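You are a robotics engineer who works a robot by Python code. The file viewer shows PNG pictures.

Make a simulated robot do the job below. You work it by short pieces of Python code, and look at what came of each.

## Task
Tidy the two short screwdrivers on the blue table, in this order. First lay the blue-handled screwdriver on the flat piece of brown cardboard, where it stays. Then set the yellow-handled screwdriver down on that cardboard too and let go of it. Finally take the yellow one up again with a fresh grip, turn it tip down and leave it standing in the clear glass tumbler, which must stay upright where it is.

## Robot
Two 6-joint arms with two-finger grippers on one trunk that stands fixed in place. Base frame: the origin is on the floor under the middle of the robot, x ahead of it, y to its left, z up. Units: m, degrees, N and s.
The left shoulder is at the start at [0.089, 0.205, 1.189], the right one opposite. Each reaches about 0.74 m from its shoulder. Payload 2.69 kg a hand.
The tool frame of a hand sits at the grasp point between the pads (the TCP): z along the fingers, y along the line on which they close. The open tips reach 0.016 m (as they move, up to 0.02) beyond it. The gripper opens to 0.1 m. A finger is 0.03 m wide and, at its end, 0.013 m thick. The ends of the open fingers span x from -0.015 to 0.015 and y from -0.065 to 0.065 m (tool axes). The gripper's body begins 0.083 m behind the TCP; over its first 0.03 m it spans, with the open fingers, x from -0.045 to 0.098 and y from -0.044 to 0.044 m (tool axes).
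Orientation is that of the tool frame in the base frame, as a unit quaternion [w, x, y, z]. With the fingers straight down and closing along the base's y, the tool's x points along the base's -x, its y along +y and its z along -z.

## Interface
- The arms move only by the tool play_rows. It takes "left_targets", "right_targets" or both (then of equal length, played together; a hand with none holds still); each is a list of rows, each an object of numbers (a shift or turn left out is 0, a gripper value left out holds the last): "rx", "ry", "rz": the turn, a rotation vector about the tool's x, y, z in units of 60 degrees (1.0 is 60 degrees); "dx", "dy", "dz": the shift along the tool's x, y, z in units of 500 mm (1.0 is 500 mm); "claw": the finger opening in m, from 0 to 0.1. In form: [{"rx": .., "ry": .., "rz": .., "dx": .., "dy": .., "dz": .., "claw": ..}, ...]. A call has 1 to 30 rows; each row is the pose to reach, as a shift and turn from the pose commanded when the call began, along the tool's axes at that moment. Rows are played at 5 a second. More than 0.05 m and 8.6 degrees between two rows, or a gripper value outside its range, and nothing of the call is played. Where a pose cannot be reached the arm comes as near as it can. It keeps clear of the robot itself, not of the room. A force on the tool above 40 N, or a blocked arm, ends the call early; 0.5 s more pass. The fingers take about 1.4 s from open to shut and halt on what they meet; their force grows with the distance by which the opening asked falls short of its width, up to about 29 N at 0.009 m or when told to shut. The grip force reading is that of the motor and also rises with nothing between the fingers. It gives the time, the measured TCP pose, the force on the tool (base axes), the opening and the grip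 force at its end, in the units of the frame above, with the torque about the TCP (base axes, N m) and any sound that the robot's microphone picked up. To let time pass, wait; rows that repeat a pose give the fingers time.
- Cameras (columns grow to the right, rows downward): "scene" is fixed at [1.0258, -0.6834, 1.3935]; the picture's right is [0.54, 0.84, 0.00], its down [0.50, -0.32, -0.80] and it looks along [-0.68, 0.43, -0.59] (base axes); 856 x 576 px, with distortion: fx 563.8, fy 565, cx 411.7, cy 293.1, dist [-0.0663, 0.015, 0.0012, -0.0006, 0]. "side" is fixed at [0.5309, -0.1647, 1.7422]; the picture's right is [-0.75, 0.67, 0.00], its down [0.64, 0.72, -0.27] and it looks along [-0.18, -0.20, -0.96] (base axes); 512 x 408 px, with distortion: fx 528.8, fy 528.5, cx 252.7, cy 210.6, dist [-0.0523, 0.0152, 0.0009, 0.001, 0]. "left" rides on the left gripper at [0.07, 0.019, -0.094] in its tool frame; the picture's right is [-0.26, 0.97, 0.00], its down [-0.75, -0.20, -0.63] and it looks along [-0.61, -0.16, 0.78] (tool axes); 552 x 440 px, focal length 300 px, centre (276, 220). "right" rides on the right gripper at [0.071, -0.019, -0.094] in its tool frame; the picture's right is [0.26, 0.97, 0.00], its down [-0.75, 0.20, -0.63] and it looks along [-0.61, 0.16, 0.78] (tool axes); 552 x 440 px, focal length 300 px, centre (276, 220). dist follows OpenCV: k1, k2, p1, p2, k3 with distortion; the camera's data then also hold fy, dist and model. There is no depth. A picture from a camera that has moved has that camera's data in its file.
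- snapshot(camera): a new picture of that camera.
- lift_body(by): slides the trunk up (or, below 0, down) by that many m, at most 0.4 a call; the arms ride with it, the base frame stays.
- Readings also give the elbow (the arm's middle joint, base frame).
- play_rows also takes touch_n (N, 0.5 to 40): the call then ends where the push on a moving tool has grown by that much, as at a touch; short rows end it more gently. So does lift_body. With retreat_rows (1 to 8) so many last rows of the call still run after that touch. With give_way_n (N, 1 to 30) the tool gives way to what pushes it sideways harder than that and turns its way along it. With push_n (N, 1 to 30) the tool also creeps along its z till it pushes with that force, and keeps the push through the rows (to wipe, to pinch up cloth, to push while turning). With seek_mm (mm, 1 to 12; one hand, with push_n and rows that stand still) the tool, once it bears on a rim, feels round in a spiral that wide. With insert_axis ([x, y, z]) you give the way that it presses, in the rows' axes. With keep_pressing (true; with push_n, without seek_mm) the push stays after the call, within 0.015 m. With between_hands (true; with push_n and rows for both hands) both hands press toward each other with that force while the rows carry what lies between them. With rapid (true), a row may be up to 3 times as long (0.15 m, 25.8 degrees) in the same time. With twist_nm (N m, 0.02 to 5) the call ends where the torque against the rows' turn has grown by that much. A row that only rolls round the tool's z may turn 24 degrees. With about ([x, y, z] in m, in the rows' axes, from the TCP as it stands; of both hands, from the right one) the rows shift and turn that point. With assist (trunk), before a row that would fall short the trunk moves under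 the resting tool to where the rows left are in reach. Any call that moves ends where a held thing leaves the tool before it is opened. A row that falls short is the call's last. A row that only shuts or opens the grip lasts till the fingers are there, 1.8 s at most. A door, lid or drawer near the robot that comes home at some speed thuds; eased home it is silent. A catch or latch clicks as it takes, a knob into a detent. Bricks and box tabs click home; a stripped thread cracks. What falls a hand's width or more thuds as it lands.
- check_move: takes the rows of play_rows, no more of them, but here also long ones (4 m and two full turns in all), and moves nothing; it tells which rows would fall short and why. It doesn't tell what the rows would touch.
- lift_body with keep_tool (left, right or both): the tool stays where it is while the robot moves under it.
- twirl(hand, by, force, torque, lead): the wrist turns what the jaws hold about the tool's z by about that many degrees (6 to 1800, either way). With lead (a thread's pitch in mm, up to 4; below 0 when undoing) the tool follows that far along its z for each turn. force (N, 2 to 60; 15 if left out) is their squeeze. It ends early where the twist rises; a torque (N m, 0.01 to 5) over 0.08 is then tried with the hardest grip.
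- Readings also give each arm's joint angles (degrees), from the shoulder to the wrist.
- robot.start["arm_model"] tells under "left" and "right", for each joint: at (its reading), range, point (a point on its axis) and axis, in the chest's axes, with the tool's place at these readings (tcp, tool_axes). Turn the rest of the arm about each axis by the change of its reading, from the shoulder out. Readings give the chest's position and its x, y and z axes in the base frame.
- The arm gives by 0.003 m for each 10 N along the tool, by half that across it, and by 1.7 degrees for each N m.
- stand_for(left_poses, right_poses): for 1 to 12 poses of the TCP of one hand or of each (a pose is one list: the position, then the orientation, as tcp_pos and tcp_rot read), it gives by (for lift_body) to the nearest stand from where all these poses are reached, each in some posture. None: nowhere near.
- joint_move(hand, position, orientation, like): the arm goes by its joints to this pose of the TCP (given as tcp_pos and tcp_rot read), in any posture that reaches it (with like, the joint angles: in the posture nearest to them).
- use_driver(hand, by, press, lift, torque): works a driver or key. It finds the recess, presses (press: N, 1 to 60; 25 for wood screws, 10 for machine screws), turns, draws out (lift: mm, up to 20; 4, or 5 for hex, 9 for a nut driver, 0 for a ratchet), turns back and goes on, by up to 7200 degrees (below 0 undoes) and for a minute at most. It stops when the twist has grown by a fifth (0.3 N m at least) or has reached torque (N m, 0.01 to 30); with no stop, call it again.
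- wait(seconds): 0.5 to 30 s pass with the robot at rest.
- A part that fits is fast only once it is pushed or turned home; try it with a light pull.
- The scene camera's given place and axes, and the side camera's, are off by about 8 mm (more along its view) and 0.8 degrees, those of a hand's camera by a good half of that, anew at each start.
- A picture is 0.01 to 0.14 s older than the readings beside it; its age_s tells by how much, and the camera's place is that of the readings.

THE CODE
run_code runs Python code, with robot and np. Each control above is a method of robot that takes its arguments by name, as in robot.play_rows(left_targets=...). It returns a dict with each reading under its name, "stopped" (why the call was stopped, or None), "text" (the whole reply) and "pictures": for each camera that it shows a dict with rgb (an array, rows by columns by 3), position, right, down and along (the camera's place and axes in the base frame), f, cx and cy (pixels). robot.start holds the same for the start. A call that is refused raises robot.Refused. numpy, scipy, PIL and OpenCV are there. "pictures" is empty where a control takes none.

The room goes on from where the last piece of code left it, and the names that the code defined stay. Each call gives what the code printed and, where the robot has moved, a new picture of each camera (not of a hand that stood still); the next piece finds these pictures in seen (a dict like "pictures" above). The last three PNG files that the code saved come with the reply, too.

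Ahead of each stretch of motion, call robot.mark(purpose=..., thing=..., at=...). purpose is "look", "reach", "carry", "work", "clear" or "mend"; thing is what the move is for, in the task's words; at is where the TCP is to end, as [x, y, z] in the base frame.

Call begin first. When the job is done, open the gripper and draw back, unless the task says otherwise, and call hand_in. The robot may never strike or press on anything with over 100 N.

Request:
begin()

```text
The code runs in /workdir/runs/start0.
t: 0.0
left_tcp_pos: [0.5223, -0.063, 1.1077]
left_tcp_rot: [0.0, -0.001, 1.0, 0.0]
left_wrist_force: [-0.2, 0.1, 0.0]
left_ft_torque: [0.01, -0.02, 0.0]
left_gripper_width: 0.0997
left_grip_force: 0.0
left_joint angles: [102.1, -2.1, 0.0, 20.2, -157.8, 114.1, -150.4]
left_elbow: [0.3483, 0.0925, 1.2389]
right_tcp_pos: [0.2296, -0.3036, 1.1608]
right_tcp_rot: [0.0, -0.001, 1.0, 0.001]
right_wrist_force: [0.2, 0.8, -0.2]
right_ft_torque: [0.01, 0.04, 0.01]
right_gripper_width: 0.0997
right_grip_force: 0.1
right_joint angles: [41.5, 102.7, 0.0, 122.9, -53.6, 113.7, -131.1]
right_elbow: [0.118, -0.4836, 1.2562]
trunk travel left (down, up): [-0.724, 0.216]
chest position: [0.0009, -0.0001, 1.1648]
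chest axes: [[1.0, 0.0004, -0.0001], [-0.0004, 1.0, 0.0002], [0.0001, -0.0002, 1.0]]
at 0 s; pictures: scene, right, left, side
```

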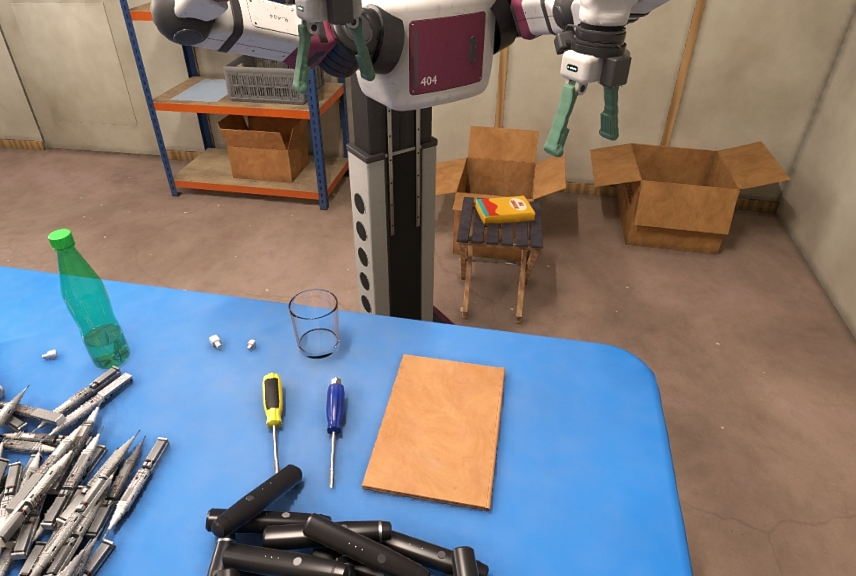

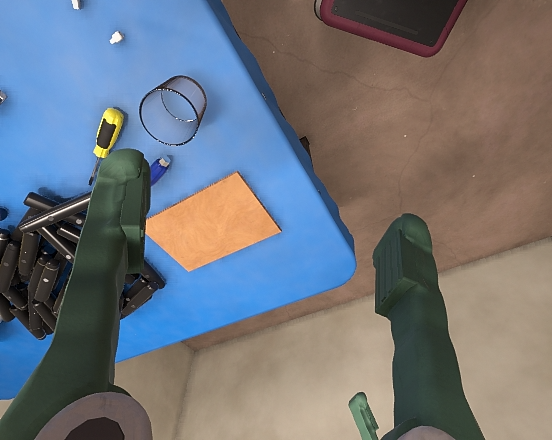

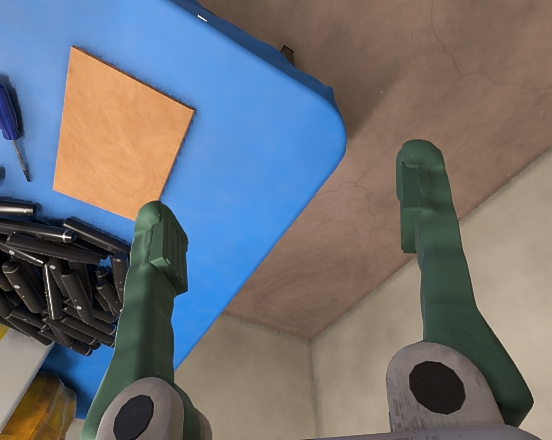

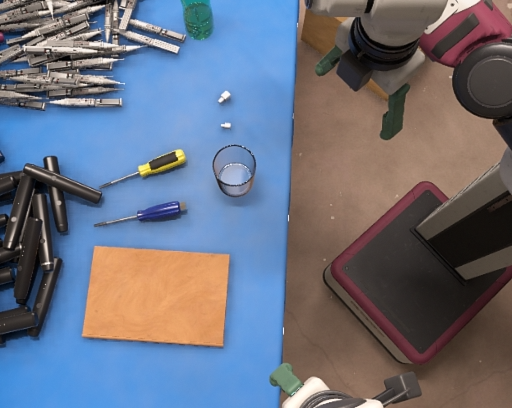

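```python
import numpy as np, cv2
from PIL import Image
S=robot.start
print(S.keys())
P=S['pictures']
for k,v in P.items():
    print(k,{a:(b if a!='rgb' else b.shape) for a,b in v.items()})
print(S['arm_model'])
def crop(p,box,s,name):
    im=Image.fromarray(p['rgb']).crop(box)
    im=im.resize((im.width*s,im.height*s),Image.BICUBIC); im.save(name)
crop(P['scene'],(230,270,530,530),4,'a.png')
crop(P['side'],(70,120,280,360),5,'b.png')
crop(P['right'],(70,60,300,290),5,'c.png')
```

```text
dict_keys(['stopped', 'text', 't', 'left_tcp_pos', 'left_tcp_rot', 'left_wrist_force', 'left_ft_torque', 'left_gripper_width', 'left_grip_force', 'left_joint angles', 'left_elbow', 'right_tcp_pos', 'right_tcp_rot', 'right_wrist_force', 'right_ft_torque', 'right_gripper_width', 'right_grip_force', 'right_joint angles', 'right_elbow', 'trunk travel left (down, up)', 'chest position', 'chest axes', 'pictures', 'arm_model'])
scene {'position': array([ 1.0258, -0.6834,  1.3935]), 'right': array([0.5404, 0.8414, 0.    ]), 'down': array([ 0.5005, -0.3214, -0.8038]), 'along': array([-0.6764,  0.4344, -0.5949]), 'f': 563.8, 'cx': 411.7, 'cy': 293.1, 'fy': 565.0, 'dist': array([-0.0663,  0.015 ,  0.0012, -0.0006,  0.    ]), 'model': 'radial', 'age_s': 0.109, 'rgb': (576, 856, 3)}
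right {'position': array([ 0.1598, -0.3237,  1.2567]), 'right': array([-2.572e-01,  9.663e-01, -7.000e-04]), 'down': array([0.75  , 0.2001, 0.6305]), 'along': array([ 0.6094,  0.1616, -0.7762]), 'f': 300.2, 'cx': 276.0, 'cy': 220.0, 'age_s': 0.054, 'rgb': (440, 552, 3)}
left {'position': array([ 0.4515, -0.0428,  1.2022]), 'right': array([ 2.567e-01,  9.665e-01, -1.000e-04]), 'down': array([ 0.7495, -0.1991,  0.6314]), 'along': array([ 0.6102, -0.1622, -0.7755]), 'f': 300.2, 'cx': 276.0, 'cy': 220.0, 'age_s': 0.022, 'rgb': (440, 552, 3)}
side {'position': array([ 0.5309, -0.1647,  1.7422]), 'right': array([-0.7453,  0.6667,  0.    ]), 'down': array([ 0.6422,  0.7179, -0.2686]), 'along': array([-0.1791, -0.2002, -0.9632]), 'f': 528.8, 'cx': 252.7, 'cy': 210.6, 'fy': 528.5, 'dist': array([-0.0523,  0.0152,  0.0009,  0.001 ,  0.    ]), 'model': 'radial', 'age_s': 0.087, 'rgb': (408, 512, 3)}
{'left': {'at': [102.06, -2.09, 0.0, 20.25, -157.8, 114.11, -150.37], 'range': [[-66.0, 170.0], [-23.0, 147.0], [0.0, 0.0], [2.0, 144.0], [-164.0, 164.0], [-115.0, 115.0], [-172.0, 172.0]], 'point': [[0.0698, 0.1482, 0.0], [0.0884, 0.2057, 0.022], [0.168, 0.1735, 0.0298], [0.3482, 0.0903, 0.0739], [0.4221, 0.0602, 0.0814], [0.521, -0.0614, 0.1468], [0.5211, -0.0614, 0.0918]], 'axis': [[0.0, -0.9554, -0.2953], [-0.2091, -0.2888, 0.9343], [0.0, 0.0, 0.0], [-0.3228, -0.8814, -0.3447], [-0.7937, 0.4506, -0.4088], [0.4937, 0.8696, 0.0], [-0.0003, 0.0002, 1.0]], 'slides': [False, False, False, False, False, False, False], 'tcp': [0.5211, -0.0614, -0.0582], 'tool_axes': [[-1.0, -0.0007, -0.0003], [-0.0007, 1.0, -0.0002], [0.0003, -0.0002, -1.0]]}, 'right': {'at': [41.5, 102.74, 0.0, 122.88, -53.57, 113.69, -131.08], 'range': [[-66.0, 170.0], [-23.0, 147.0], [0.0, 0.0], [2.0, 144.0], [-164.0, 164.0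], [-115.0, 115.0], [-172.0, 172.0]], 'point': [[0.0698, -0.1478, 0.0001], [0.0824, -0.2106, 0.0047], [0.0868, -0.2943, 0.0253], [0.1178, -0.4841, 0.0909], [0.1755, -0.4516, 0.1362], [0.2287, -0.3036, 0.2004], [0.2288, -0.3037, 0.1454]], 'axis': [[0.0, -0.9553, 0.2957], [-0.7489, -0.1959, -0.6331], [0.0, 0.0, 0.0], [-0.6607, 0.1466, 0.7362], [0.601, 0.6909, 0.4018], [-0.7542, 0.6567, -0.001], [0.0007, -0.0006, -1.0]], 'slides': [False, False, False, False, False, False, False], 'tcp': [0.2289, -0.3038, -0.0046], 'tool_axes': [[-1.0, -0.0006, -0.0007], [-0.0006, 1.0, -0.0006], [0.0007, -0.0006, -1.0]]}}
at 0 s; pictures: a.png, b.png, c.png
```

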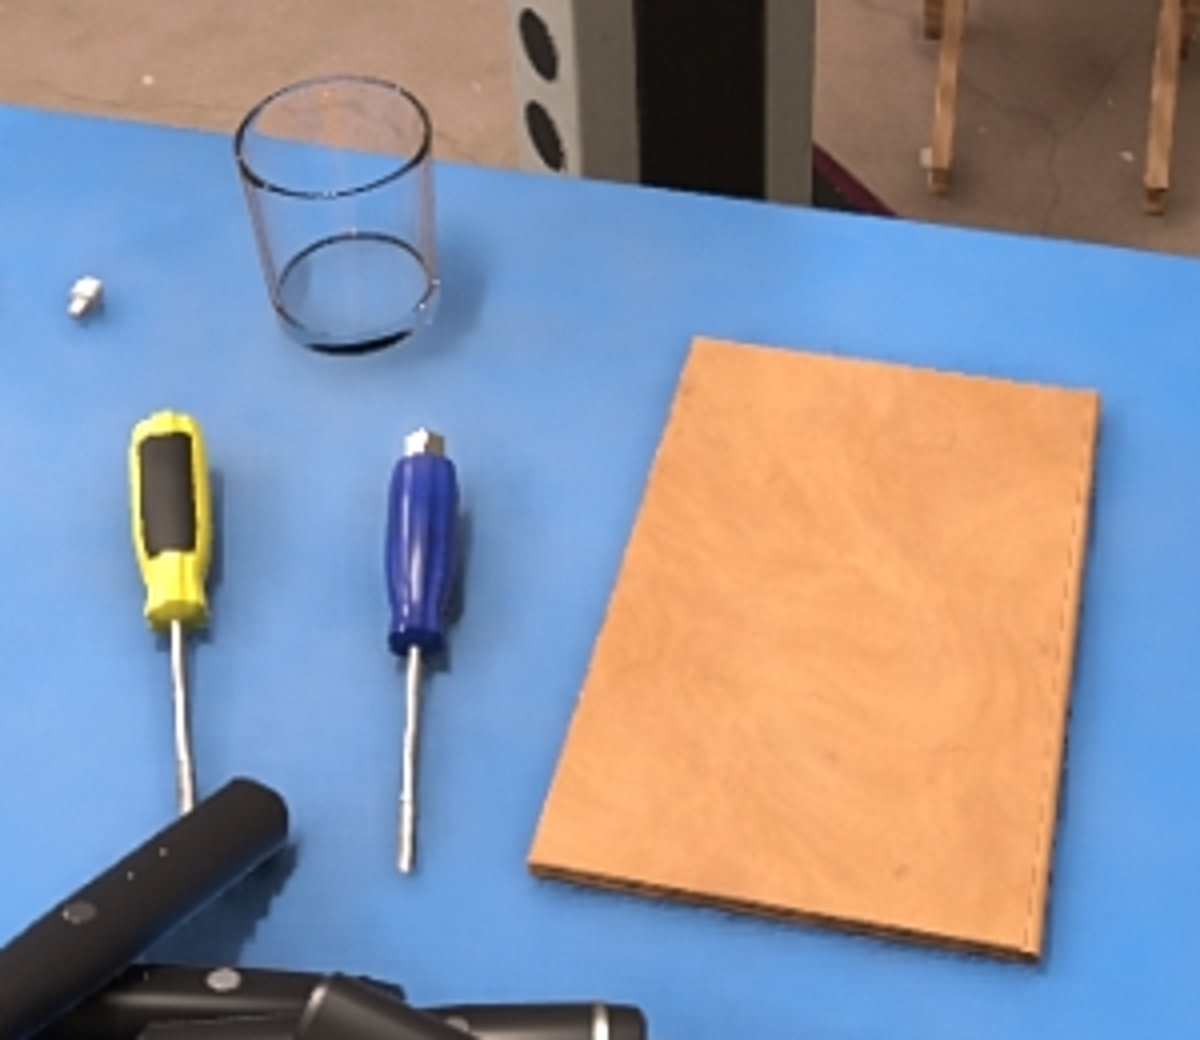

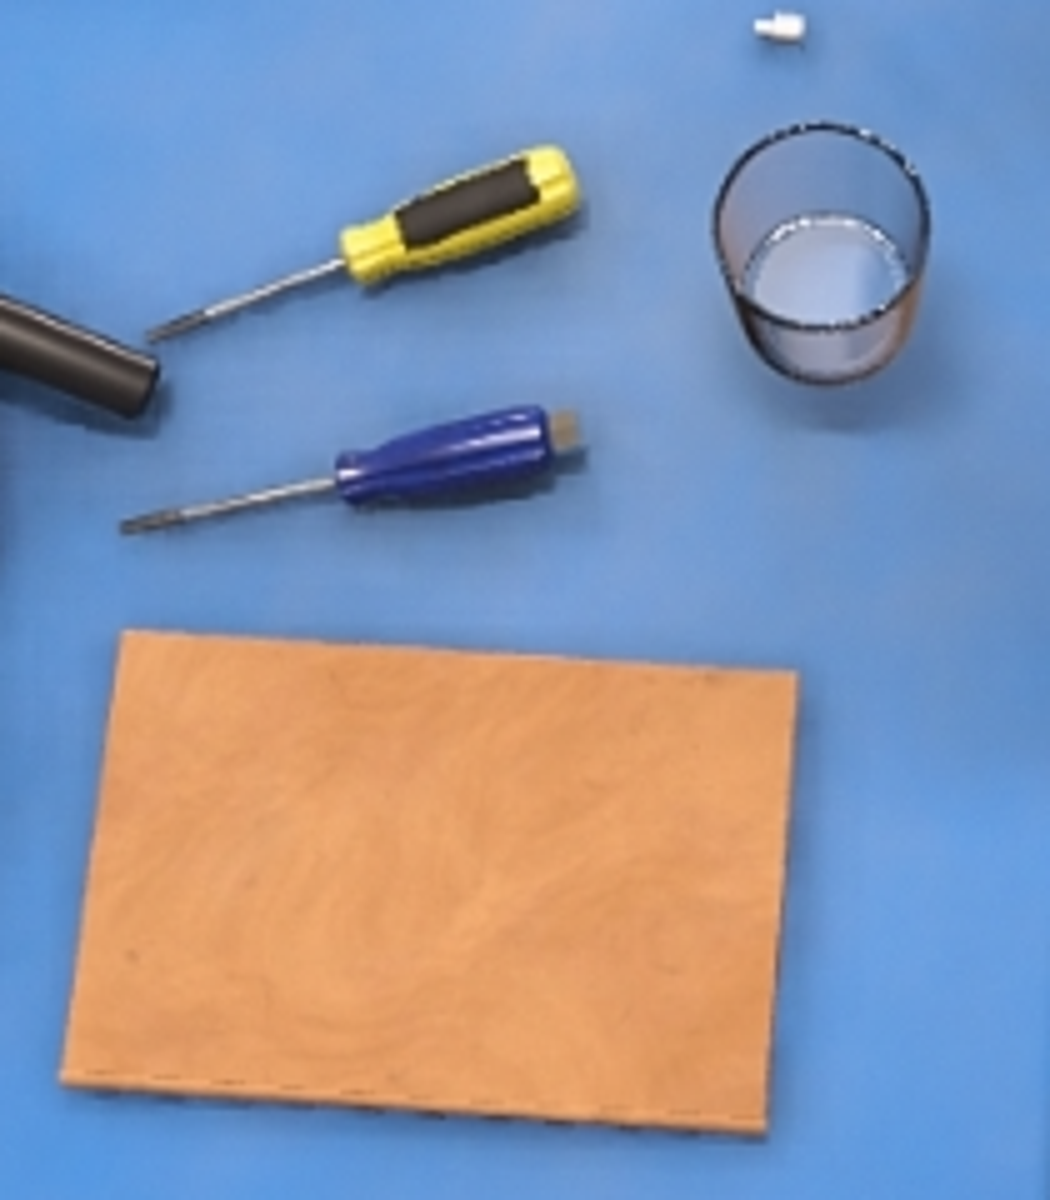

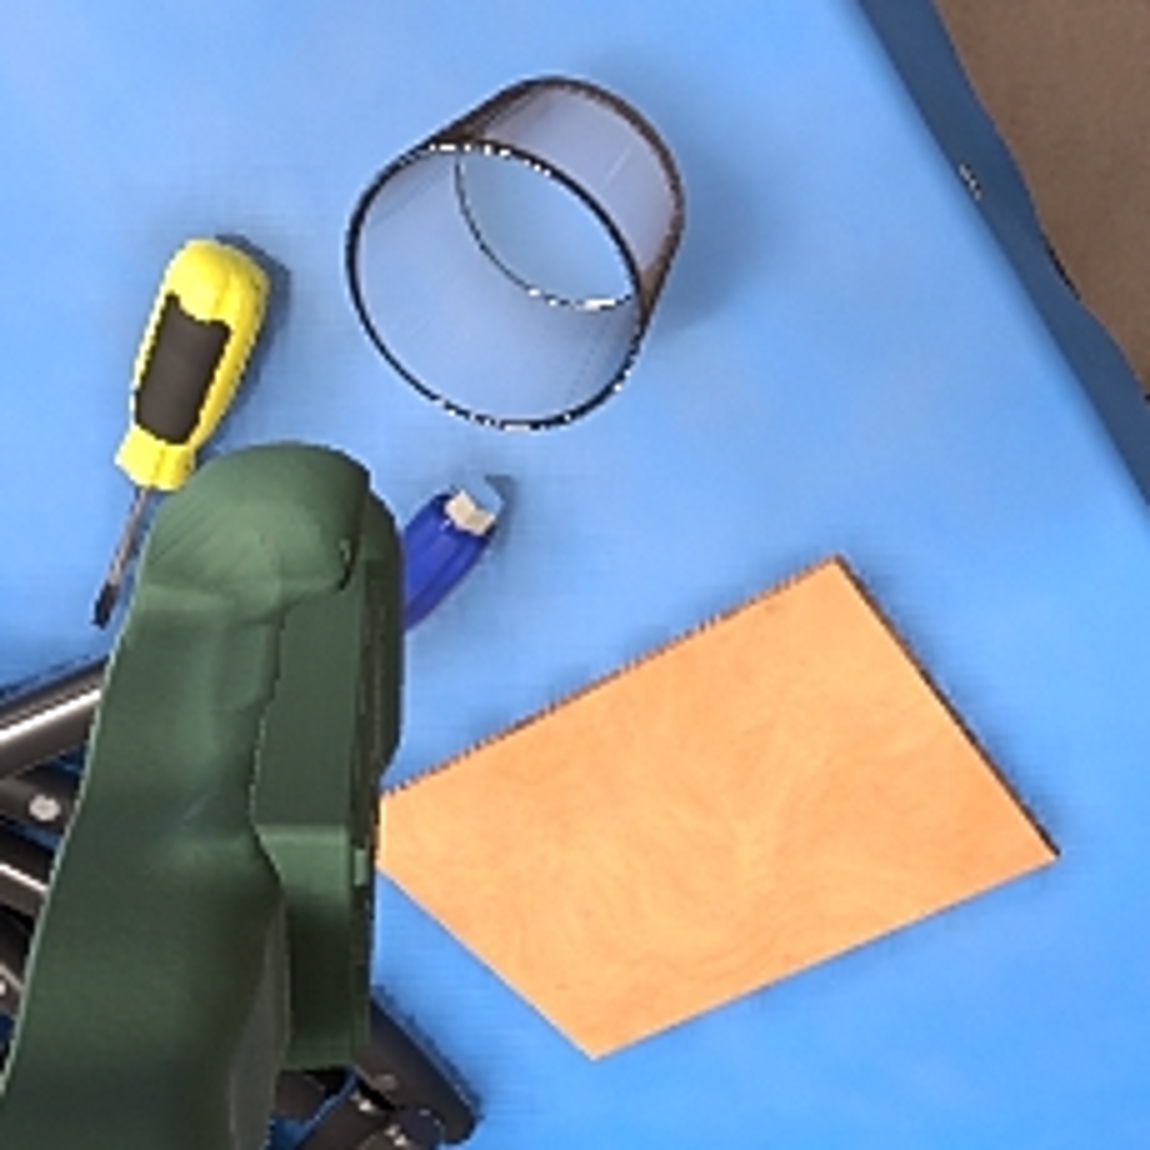

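```python
from scipy.spatial.transform import Rotation as Rot, Slerp
from scipy.optimize import least_squares
def camR(p):
    M=np.array([p['right'],p['down'],p['along']]).T
    u,s,vt=np.linalg.svd(M); return u@vt
def K(p): return np.array([[p['f'],0,p['cx']],[0,p.get('fy',p['f']),p['cy']],[0,0,1.]])
def ray(p,uv):
    d=np.array(p.get('dist',np.zeros(5)),float)
    n=cv2.undistortPoints(np.array([[uv]],float),K(p),d)[0,0]
    v=camR(p)@np.array([n[0],n[1],1]); return np.array(p['position']),v/np.linalg.norm(v)
def proj(p,X):
    X=np.atleast_2d(X); Xc=(X-p['position'])@camR(p)
    uv,_=cv2.projectPoints(Xc.astype(float),np.zeros(3),np.zeros(3),K(p),np.array(p.get('dist',np.zeros(5)),float))
    return uv[:,0,:]
def tri(obs):
    A=np.zeros((3,3));b=np.zeros(3)
    for p,uv in obs:
        o,v=ray(p,uv);M=np.eye(3)-np.outer(v,v);A+=M;b+=M@o
    X=np.linalg.solve(A,b)
    return X,[np.round(proj(p,X)[0]-uv,1) for p,uv in obs]
def onz(p,uv,z):
    o,v=ray(p,uv);return o+v*(z-o[2])/v[2]
sc=lambda x,y:(230+x/4-.5,270+y/4-.5)
sd=lambda x,y:(70+x/5-.5,120+y/5-.5)
rt=lambda x,y:(70+x/5-.5,60+y/5-.5)
pts={'A':dict(scene=sc(694,338),side=sd(799,673),right=rt(835,560)),
'B':dict(scene=sc(1098,391),side=sd(767,1133),right=rt(1057,856)),
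'C':dict(scene=sc(1040,953),side=sd(61,1082),right=rt(595,1058)),
'D':dict(scene=sc(528,861),side=sd(123,630)),
'btip':dict(scene=sc(405,872),side=sd(120,527)),
'bneck':dict(scene=sc(415,648),side=sd(337,483)),
'bend':dict(scene=sc(425,437),side=sd(580,428),right=rt(478,502)),
'ytip':dict(side=sd(147,338),right=rt(99,626)),
'yneck':dict(scene=sc(176,620),side=sd(345,260),right=rt(148,482)),
'yend':dict(scene=sc(167,425),side=sd(577,177),right=rt(222,250)),
'rim':dict(scene=sc(333,137),side=sd(822,226),right=rt(495,287)),
'gin':dict(scene=sc(355,288),side=sd(828,298),right=rt(568,195)),
}
np.set_printoptions(precision=4,suppress=True)
for k,o in pts.items():
    print(k,*tri([(P[c],uv) for c,uv in o.items()]))
crop(P['left'],(0,20,220,240),5,'a.png')
crop(P['side'],(180,70,280,220),7,'b.png')
crop(P['scene'],(190,270,370,400),6,'c.png')
```

```text
A [ 0.4446 -0.3279  0.7714] [array([-0.5, -2.5]), array([-0.5,  3.9]), array([-2.6, -2.4])]
B [ 0.5608 -0.2112  0.7742] [array([ 0.1, -2.3]), array([-0.1,  2.8]), array([-2.1, -1.7])]
C [ 0.7411 -0.3904  0.7755] [array([-2.6, -2.8]), array([-0.5,  4.6]), array([-2. , -1.2])]
D [ 0.6229 -0.5095  0.7699] [array([-5.4, -1.4]), array([-0.1,  3.8])]
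btip [ 0.6003 -0.5438  0.7635] [array([-6. , -1.7]), array([0.1, 4.2])]
bneck [ 0.5261 -0.5007  0.7703] [array([-4.4, -1.2]), array([0.1, 3.3])]
bend [ 0.4468 -0.4513  0.7834] [array([-1.4, -2.6]), array([-0.9,  4.3]), array([-2.4, -2.4])]
ytip [ 0.5418 -0.5894  0.7818] [array([1.9, 2.7]), array([-3.9, -0.2])]
yneck [ 0.4725 -0.5651  0.7766] [array([-2.7, -3.2]), array([-1.1,  5.3]), array([-2.5, -2.6])]
yend [ 0.3815 -0.5323  0.7775] [array([-2.5, -2.2]), array([-0.7,  4.1]), array([-1.7, -2.1])]
rim [ 0.339  -0.4318  0.8486] [array([-1. , -2.2]), array([-0.7,  4.2]), array([-2.9, -3.1])]
gin [ 0.3392 -0.4315  0.7686] [array([-1.2, -2. ]), array([-0.5,  4.2]), array([-2.7, -2.7])]
at 0 s; pictures: a.png, b.png, c.png
```

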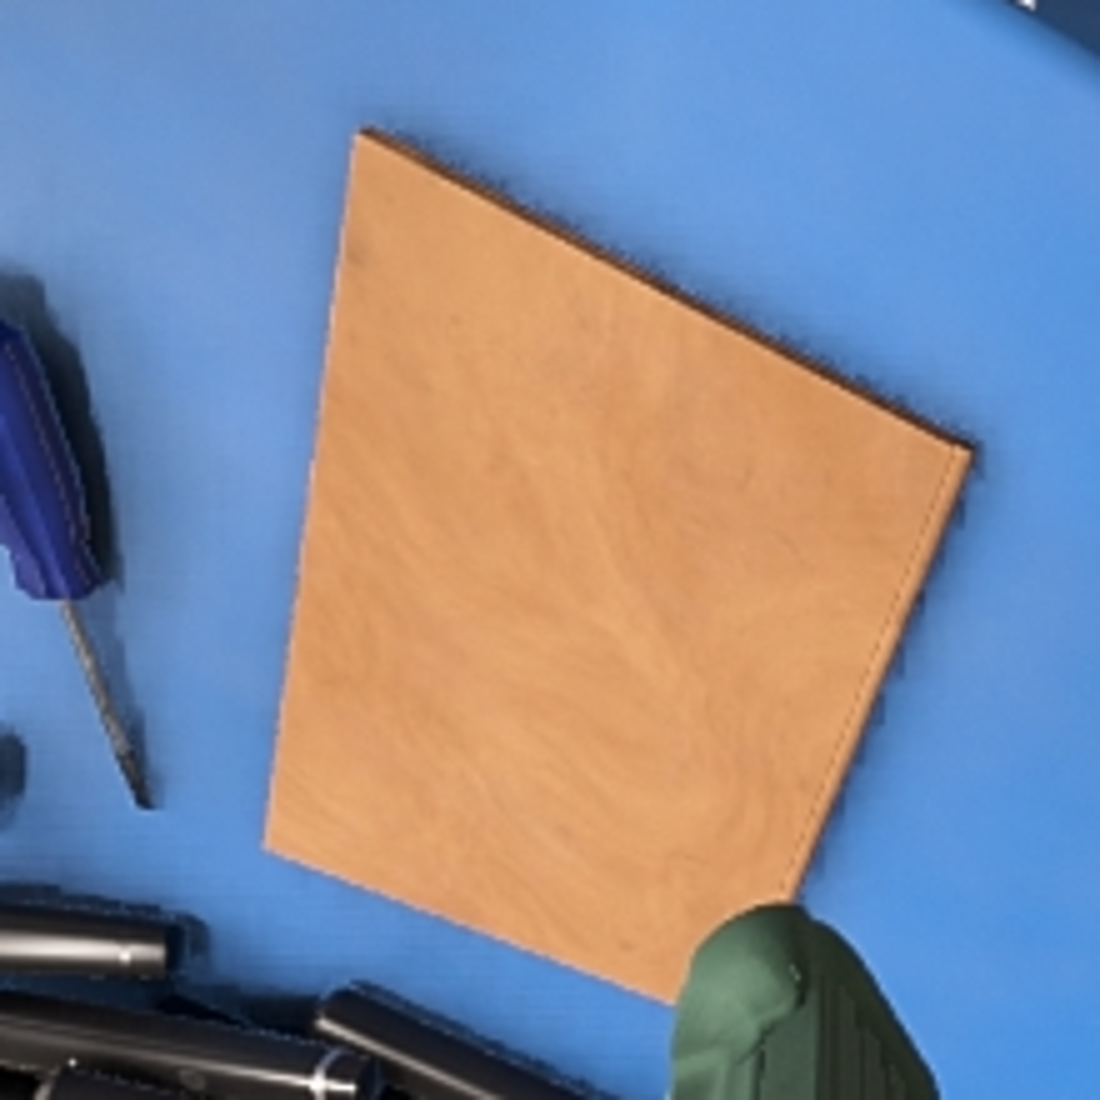

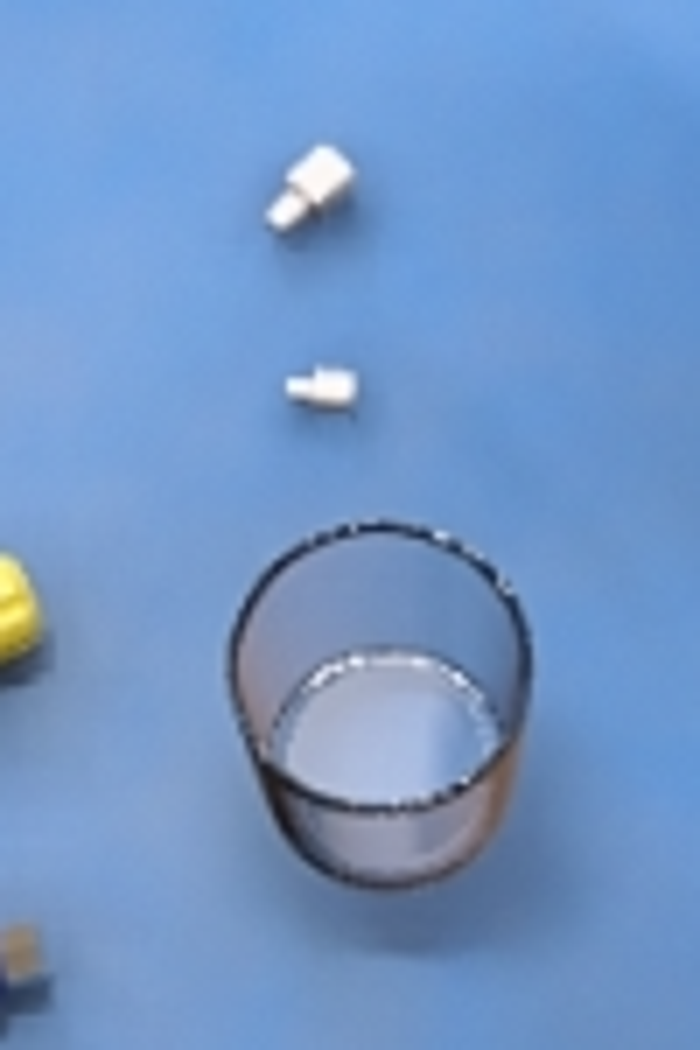

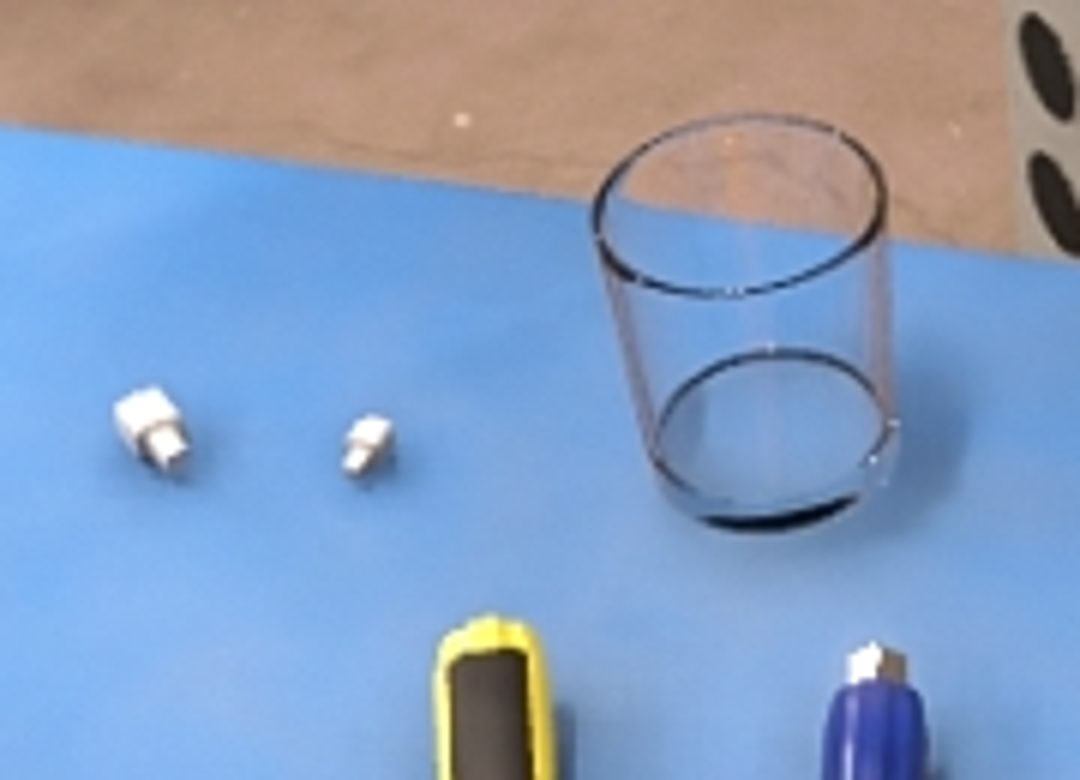

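```python
from PIL import ImageDraw
def q2R(q): return Rot.from_quat([q[1],q[2],q[3],q[0]]).as_matrix()
def R2q(R):
    q=Rot.from_matrix(R).as_quat(); return [float(q[3]),float(q[0]),float(q[1]),float(q[2])]
def cropm(p,box,s,name,X=[],col='red'):
    im=Image.fromarray(p['rgb']).crop(box)
    im=im.resize((im.width*s,im.height*s),Image.BICUBIC)
    d=ImageDraw.Draw(im)
    if len(X):
        for uv in proj(p,np.array(X)):
            x=(uv[0]+.5-box[0])*s;y=(uv[1]+.5-box[1])*s
            d.ellipse([x-3,y-3,x+3,y+3],fill=col)
    im.save(name)
tips=[]
for h in ['left','right']:
    R=q2R(S[h+'_tcp_rot']);t=np.array(S[h+'_tcp_pos'])
    for s in(-1,1): tips.append(t+R@np.array([0,s*0.0565,0.016]))
cropm(P['scene'],(280,30,640,170),4,'a.png',tips)
cropm(P['side'],(290,30,430,160),7,'b.png',tips)
cropm(P['right'],(80,120,460,330),3,'c.png',tips[2:])
```

```text
at 0 s; pictures: a.png, b.png, c.png
```

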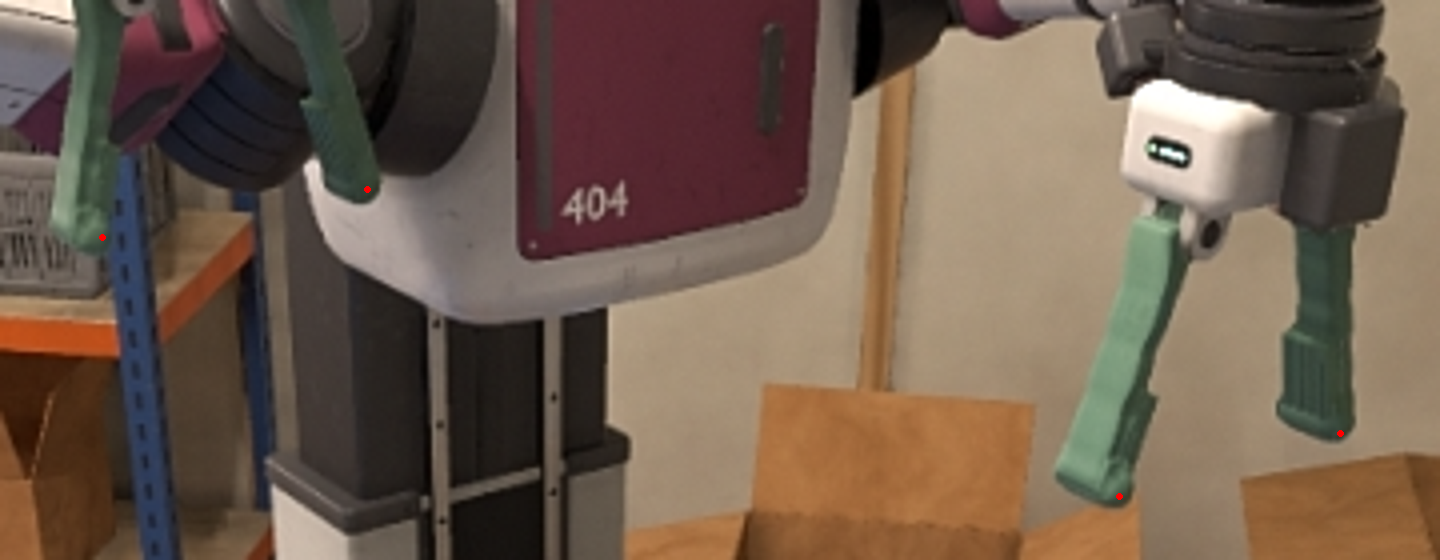

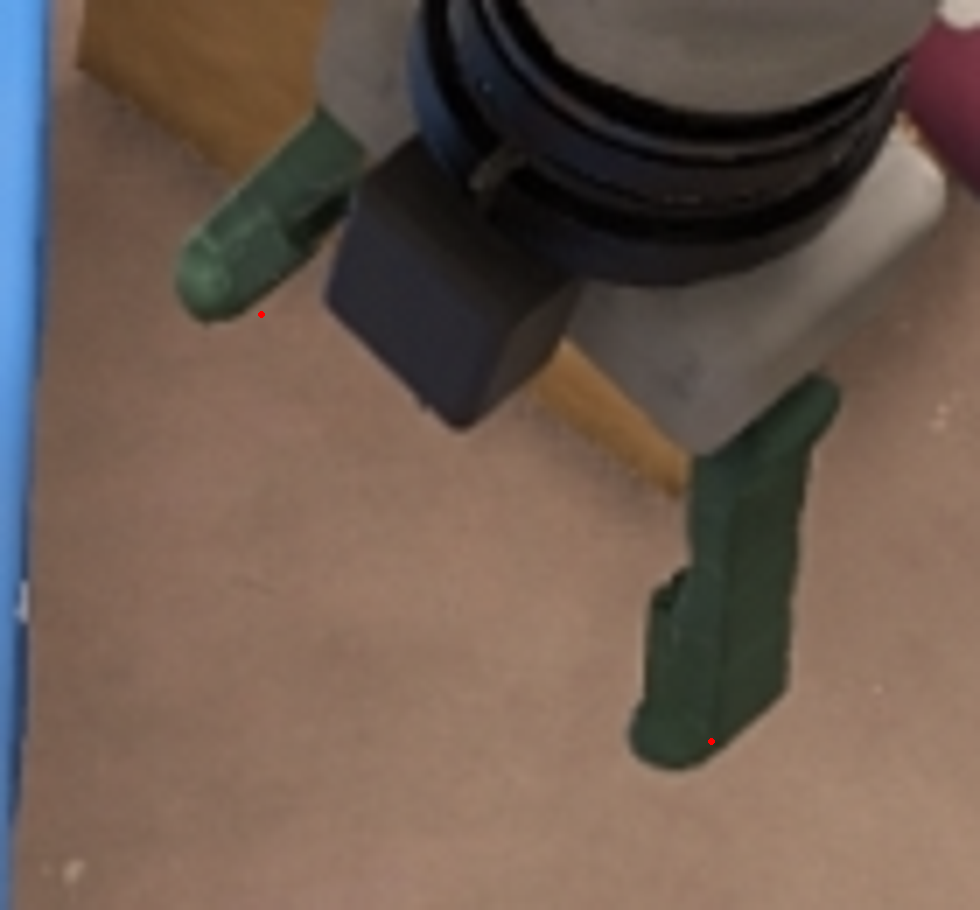

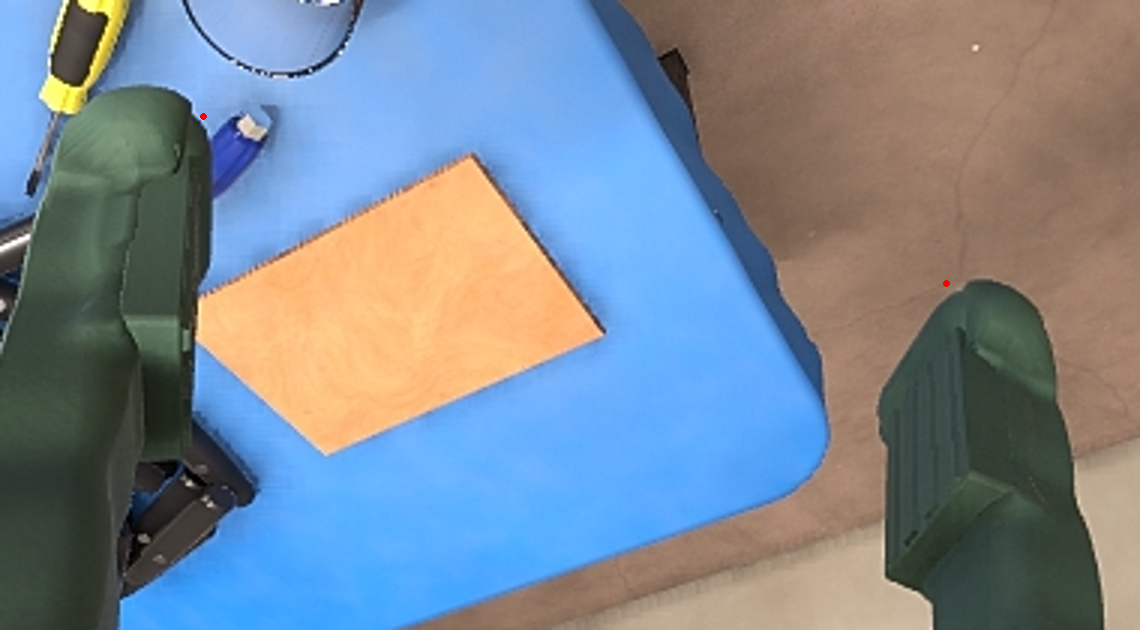

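```python
lf=lambda x,y:(0+x/5-.5,20+y/5-.5)
pts['A']['left']=lf(357,133);pts['B']['left']=lf(973,452);pts['D']['left']=lf(264,847);pts['btip']['left']=lf(146,807)
pts['s1']=dict(scene=(190+150/6-.5,270+425/6-.5),side=(180+312/7-.5,70+187/7-.5))
pts['s2']=dict(scene=(190+367/6-.5,270+445/6-.5),side=(180+325/7-.5,70+388/7-.5),right=(116.5,37))
views={k:(P[k],k) for k in P}
known=[('scene',tips[0],(280+1093/4-.5,30+495/4-.5),1.5),('scene',tips[1],(280+1315/4-.5,30+429/4-.5),1.5),
('scene',tips[2],(280+82/4-.5,30+243/4-.5),1.5),('scene',tips[3],(280+352/4-.5,30+194/4-.5),1.5),
('side',tips[2],(290+235/7-.5,30+290/7-.5),5),('side',tips[3],(290+700/7-.5,30+725/7-.5),5)]
cams=['scene','side','right','left']
def corr(p,c):
    q=dict(p);R=camR(p)
    q['position']=np.array(p['position'])+R@c[:3]
    R2=R@Rot.from_rotvec(c[3:]).as_matrix()
    q['right'],q['down'],q['along']=R2.T
    return q
def BA():
    names=list(pts)
    X0=np.array([tri([(views[c][0],uv) for c,uv in pts[k].items()])[0] for k in names])
    def res(x):
        C={c:x[6*i:6*i+6] for i,c in enumerate(cams)};X=dict(zip(names,x[24:].reshape(-1,3)))
        V={v:corr(p,C[c]) for v,(p,c) in views.items()}
        r=[]
        for c in cams:
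            k=1 if c in('scene','side') else .55
            r+=list(C[c][:3]/(np.array([.005,.005,.008])*k))+list(C[c][3:]/(np.radians(.5)*k))
        for k in names:
            s=.5 if k in 'ABCD' else (2. if ('end' in k or 'neck' in k) else 1.)
            for v,uv in pts[k].items(): r+=list((proj(V[v],X[k])[0]-uv)/s)
        for v,Xk,uv,s in known: r+=list((proj(V[v],Xk)[0]-uv)/s)
        zs=np.array([X[k][2] for k in 'ABCD']); r+=list((zs-zs.mean())/.0003)
        r+=list((X['rim'][:2]-X['gin'][:2])/.001)
        return np.array(r)
    o=least_squares(res,np.r_[np.zeros(24),X0.ravel()],x_scale=.01)
    cov=np.linalg.inv(o.jac.T@o.jac);sd_=np.sqrt(np.diag(cov))[24:].reshape(-1,3)
    C={c:o.x[6*i:6*i+6] for i,c in enumerate(cams)};X=dict(zip(names,o.x[24:].reshape(-1,3)))
    print('cost',o.cost,len(o.fun)-len(o.x))
    for c in cams: print(c,C[c][:3],np.degrees(C[c][3:]))
    for k,s in zip(names,sd_): print(k,X[k],s)
    return C,X
C,X=BA()
AM=S['arm_model']['right']
def fk(q,chest=np.array(S['chest position']),AM=AM):
    R=np.eye(3);t=np.zeros(3);J=[]
    for i in range(7):
        a=np.array(AM['axis'][i]);p=np.array(AM['point'][i])
        J.append(R@p+t+chest)
        if np.linalg.norm(a)<.5: continue
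        Ri=Rot.from_rotvec(a/np.linalg.norm(a)*np.radians(q[i]-AM['at'][i])).as_matrix()
        t=t+R@(p-Ri@p);R=R@Ri
    return R@np.array(AM['tcp'])+t+chest,R@np.array(AM['tool_axes']).T,np.array(J)
idx=[0,1,3,4,5,6];lo=np.array(AM['range'])[idx,0];hi=np.array(AM['range'])[idx,1]
def ik(p,R,q0,dz=0):
    ch=np.array(S['chest position'])+[0,0,dz]
    def f(x):
        q=np.zeros(7);q[idx]=x;pp,RR,_=fk(q,ch)
        return np.r_[(pp-p)*1000,Rot.from_matrix(RR@R.T).as_rotvec()*200]
    o=least_squares(f,np.clip(np.array(q0)[idx],lo+.01,hi-.01),bounds=(lo,hi),max_nfev=60)
    q=np.zeros(7);q[idx]=o.x
    return q,np.linalg.norm(o.fun),fk(q,ch)[2]
R0=np.diag([-1.,1,-1])
def ori(yaw,tilt=0): # tilt>0: fingers lean toward heading
    return Rot.from_euler('z',yaw,degrees=True).as_matrix()@Rot.from_euler('y',-tilt,degrees=True).as_matrix()@R0
q0=S['right_joint angles']
for dz in(0,-.1,-.15,-.2):
  print(dz)
  for p,y in(([.485,-.474,.785],-31),([.585,-.30,.79],-45),([.425,-.548,.785],-20),([.535,-.35,.79],-45)):
    for tl in (0,15):
        q,e,J=ik(np.array(p),ori(y,tl),q0,dz);print(p,tl,q.round(0),round(e,1),J[3])
```

```text
cost 12.265166778444828 58
scene [-0.0011 -0.0013 -0.0087] [-0.1879  0.4495  0.4397]
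side [0.0011 0.0013 0.0012] [-0.757   0.0284 -0.4673]
right [ 0.0007 -0.0027  0.0037] [ 0.4174  0.1363 -0.0669]
left [-0.0029 -0.0004 -0.0043] [ 0.0509 -0.2014 -0.113 ]
A [ 0.4468 -0.3219  0.7615] [0.0019 0.0017 0.0026]
B [ 0.564  -0.2026  0.7615] [0.0019 0.0018 0.0026]
C [ 0.7465 -0.3845  0.7615] [0.0022 0.0021 0.0026]
D [ 0.6277 -0.5028  0.7615] [0.0021 0.0021 0.0026]
btip [ 0.6053 -0.5373  0.7555] [0.0024 0.0024 0.0032]
bneck [ 0.5309 -0.4938  0.7641] [0.0038 0.0031 0.0057]
bend [ 0.4486 -0.4465  0.7743] [0.003  0.0027 0.0043]
ytip [ 0.5511 -0.5906  0.7576] [0.0029 0.0033 0.0051]
yneck [ 0.4745 -0.5612  0.7674] [0.0031 0.0029 0.0042]
yend [ 0.3827 -0.5282  0.7698] [0.0031 0.0028 0.0043]
rim [ 0.3402 -0.4268  0.8419] [0.0022 0.0018 0.0027]
gin [ 0.3403 -0.4266  0.7603] [0.0022 0.0019 0.0032]
s1 [ 0.2423 -0.575   0.763 ] [0.0036 0.0026 0.0041]
s2 [ 0.2796 -0.5247  0.7586] [0.0025 0.0023 0.0033]
0
[0.485, -0.474, 0.785] 0 [  35.   46.    0.   39. -141.   85. -172.] 10.9 [ 0.2497 -0.4011  1.0299]
[0.485, -0.474, 0.785] 15 [  24.   48.    0.   58. -139.   76. -165.] 0.0 [ 0.203  -0.416   1.0047]
[0.585, -0.3, 0.79] 0 [  63.   26.    0.    7. -158.   72. -150.] 7.0 [ 0.3526 -0.2846  1.0878]
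[0.585, -0.3, 0.79] 15 [  45.   25.    0.   47. -164.   82. -140.] 10.8 [ 0.3052 -0.3021  1.0083]
[0.425, -0.548, 0.785] 0 [  17.   56.    0.   58. -132.   83. -172.] 49.5 [ 0.1695 -0.4462  1.0247]
[0.425, -0.548, 0.785] 15 [   9.   59.    0.   65. -128.   68. -172.] 28.8 [ 0.1349 -0.4559  1.0227]
[0.535, -0.35, 0.79] 0 [  44.   33.    0.   40. -152.   89. -148.] 0.0 [ 0.2962 -0.3396  1.0225]
[0.535, -0.35, 0.79] 15 [  33.   31.    0.   65. -161.   89. -139.] 0.0 [ 0.2578 -0.3419  0.9804]
-0.1
[0.485, -0.474, 0.785] 0 [  40.   54.    0.   48. -137.  100. -171.] 0.0 [ 0.2526 -0.4217  0.9681]
[0.485, -0.474, 0.785] 15 [  27.   57.    0.   70. -132.   90. -159.] 0.0 [ 0.2035 -0.4429  0.9463]
[0.585, -0.3, 0.79] 0 [  61.   31.    0.   34. -156.   98. -144.] 0.0 [ 0.3442 -0.3073  0.9857]
[0.585, -0.3, 0.79] 15 [  49.   29.    0.   62. -164.  101. -137.] 1.7 [ 0.3166 -0.3129  0.9321]
[0.425, -0.548, 0.785] 0 [  21.   67.    0.   64. -122.   94. -172.] 37.4 [ 0.1698 -0.4694  0.9736]
[0.425, -0.548, 0.785] 15 [  11.   71.    0.   71. -115.   78. -172.] 15.4 [ 0.1338 -0.4817  0.9802]
[0.535, -0.35, 0.79] 0 [  47.   39.    0.   55. -147.  107. -143.] 0.0 [ 0.2996 -0.3597  0.9484]
[0.535, -0.35, 0.79] 15 [  39.   38.    0.   76. -155.  106. -136.] 0.0 [ 0.2736 -0.3635  0.915 ]
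-0.15
[0.485, -0.474, 0.785] 0 [  44.   57.    0.   51. -135.  107. -169.] 0.0 [ 0.2557 -0.4285  0.9398]
[0.485, -0.474, 0.785] 15 [  31.   62.    0.   72. -129.   96. -158.] 0.0 [ 0.2091 -0.4514  0.9212]
[0.585, -0.3, 0.79] 0 [  64.   33.    0.   39. -155.  106. -143.] 0.0 [ 0.3479 -0.3124  0.9536]
[0.585, -0.3, 0.79] 15 [  54.   31.    0.   65. -163.  109. -137.] 0.0 [ 0.3272 -0.3167  0.9044]
[0.425, -0.548, 0.785] 0 [  24.   71.    0.   65. -118.   99. -172.] 34.5 [ 0.1727 -0.4763  0.949 ]
[0.425, -0.548, 0.785] 15 [  13.   77.    0.   72. -109.   82. -172.] 11.9 [ 0.1357 -0.4889  0.9597]
[0.535, -0.35, 0.79] 0 [  51.   42.    0.   58. -146.  114. -142.] 0.0 [ 0.3073 -0.3653  0.9207]
[0.535, -0.35, 0.79] 15 [  44.   41.    0.   78. -152.  112. -135.] 0.0 [ 0.2858 -0.3707  0.8894]
-0.2
[0.485, -0.474, 0.785] 0 [  49.   60.    0.   51. -135.  113. -169.] 0.0 [ 0.262  -0.4315  0.9148]
[0.485, -0.474, 0.785] 15 [  36.   65.    0.   73. -127.  103. -157.] 0.0 [ 0.2173 -0.4561  0.897 ]
[0.585, -0.3, 0.79] 0 [  68.   35.    0.   40. -155.  112. -143.] 0.0 [ 0.3534 -0.3137  0.9298]
[0.585, -0.3, 0.79] 15 [  59.   33.    0.   65. -162.  115. -137.] 0.0 [ 0.3379 -0.3193  0.882 ]
[0.425, -0.548, 0.785] 0 [  29.   75.    0.   65. -116.  105. -172.] 34.0 [ 0.1768 -0.4801  0.9238]
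[0.425, -0.548, 0.785] 15 [  17.   82.    0.   71. -105.   87. -172.] 10.8 [ 0.1388 -0.4925  0.9374]
[0.535, -0.35, 0.79] 0 [  56.   44.    0.   55. -143.  115. -142.] 17.8 [ 0.3142 -0.3706  0.8975]
[0.535, -0.35, 0.79] 15 [  48.   44.    0.   78. -147.  115. -135.] 11.3 [ 0.2931 -0.3807  0.8658]
at 0 s; pictures: none, as the robot has not moved
```

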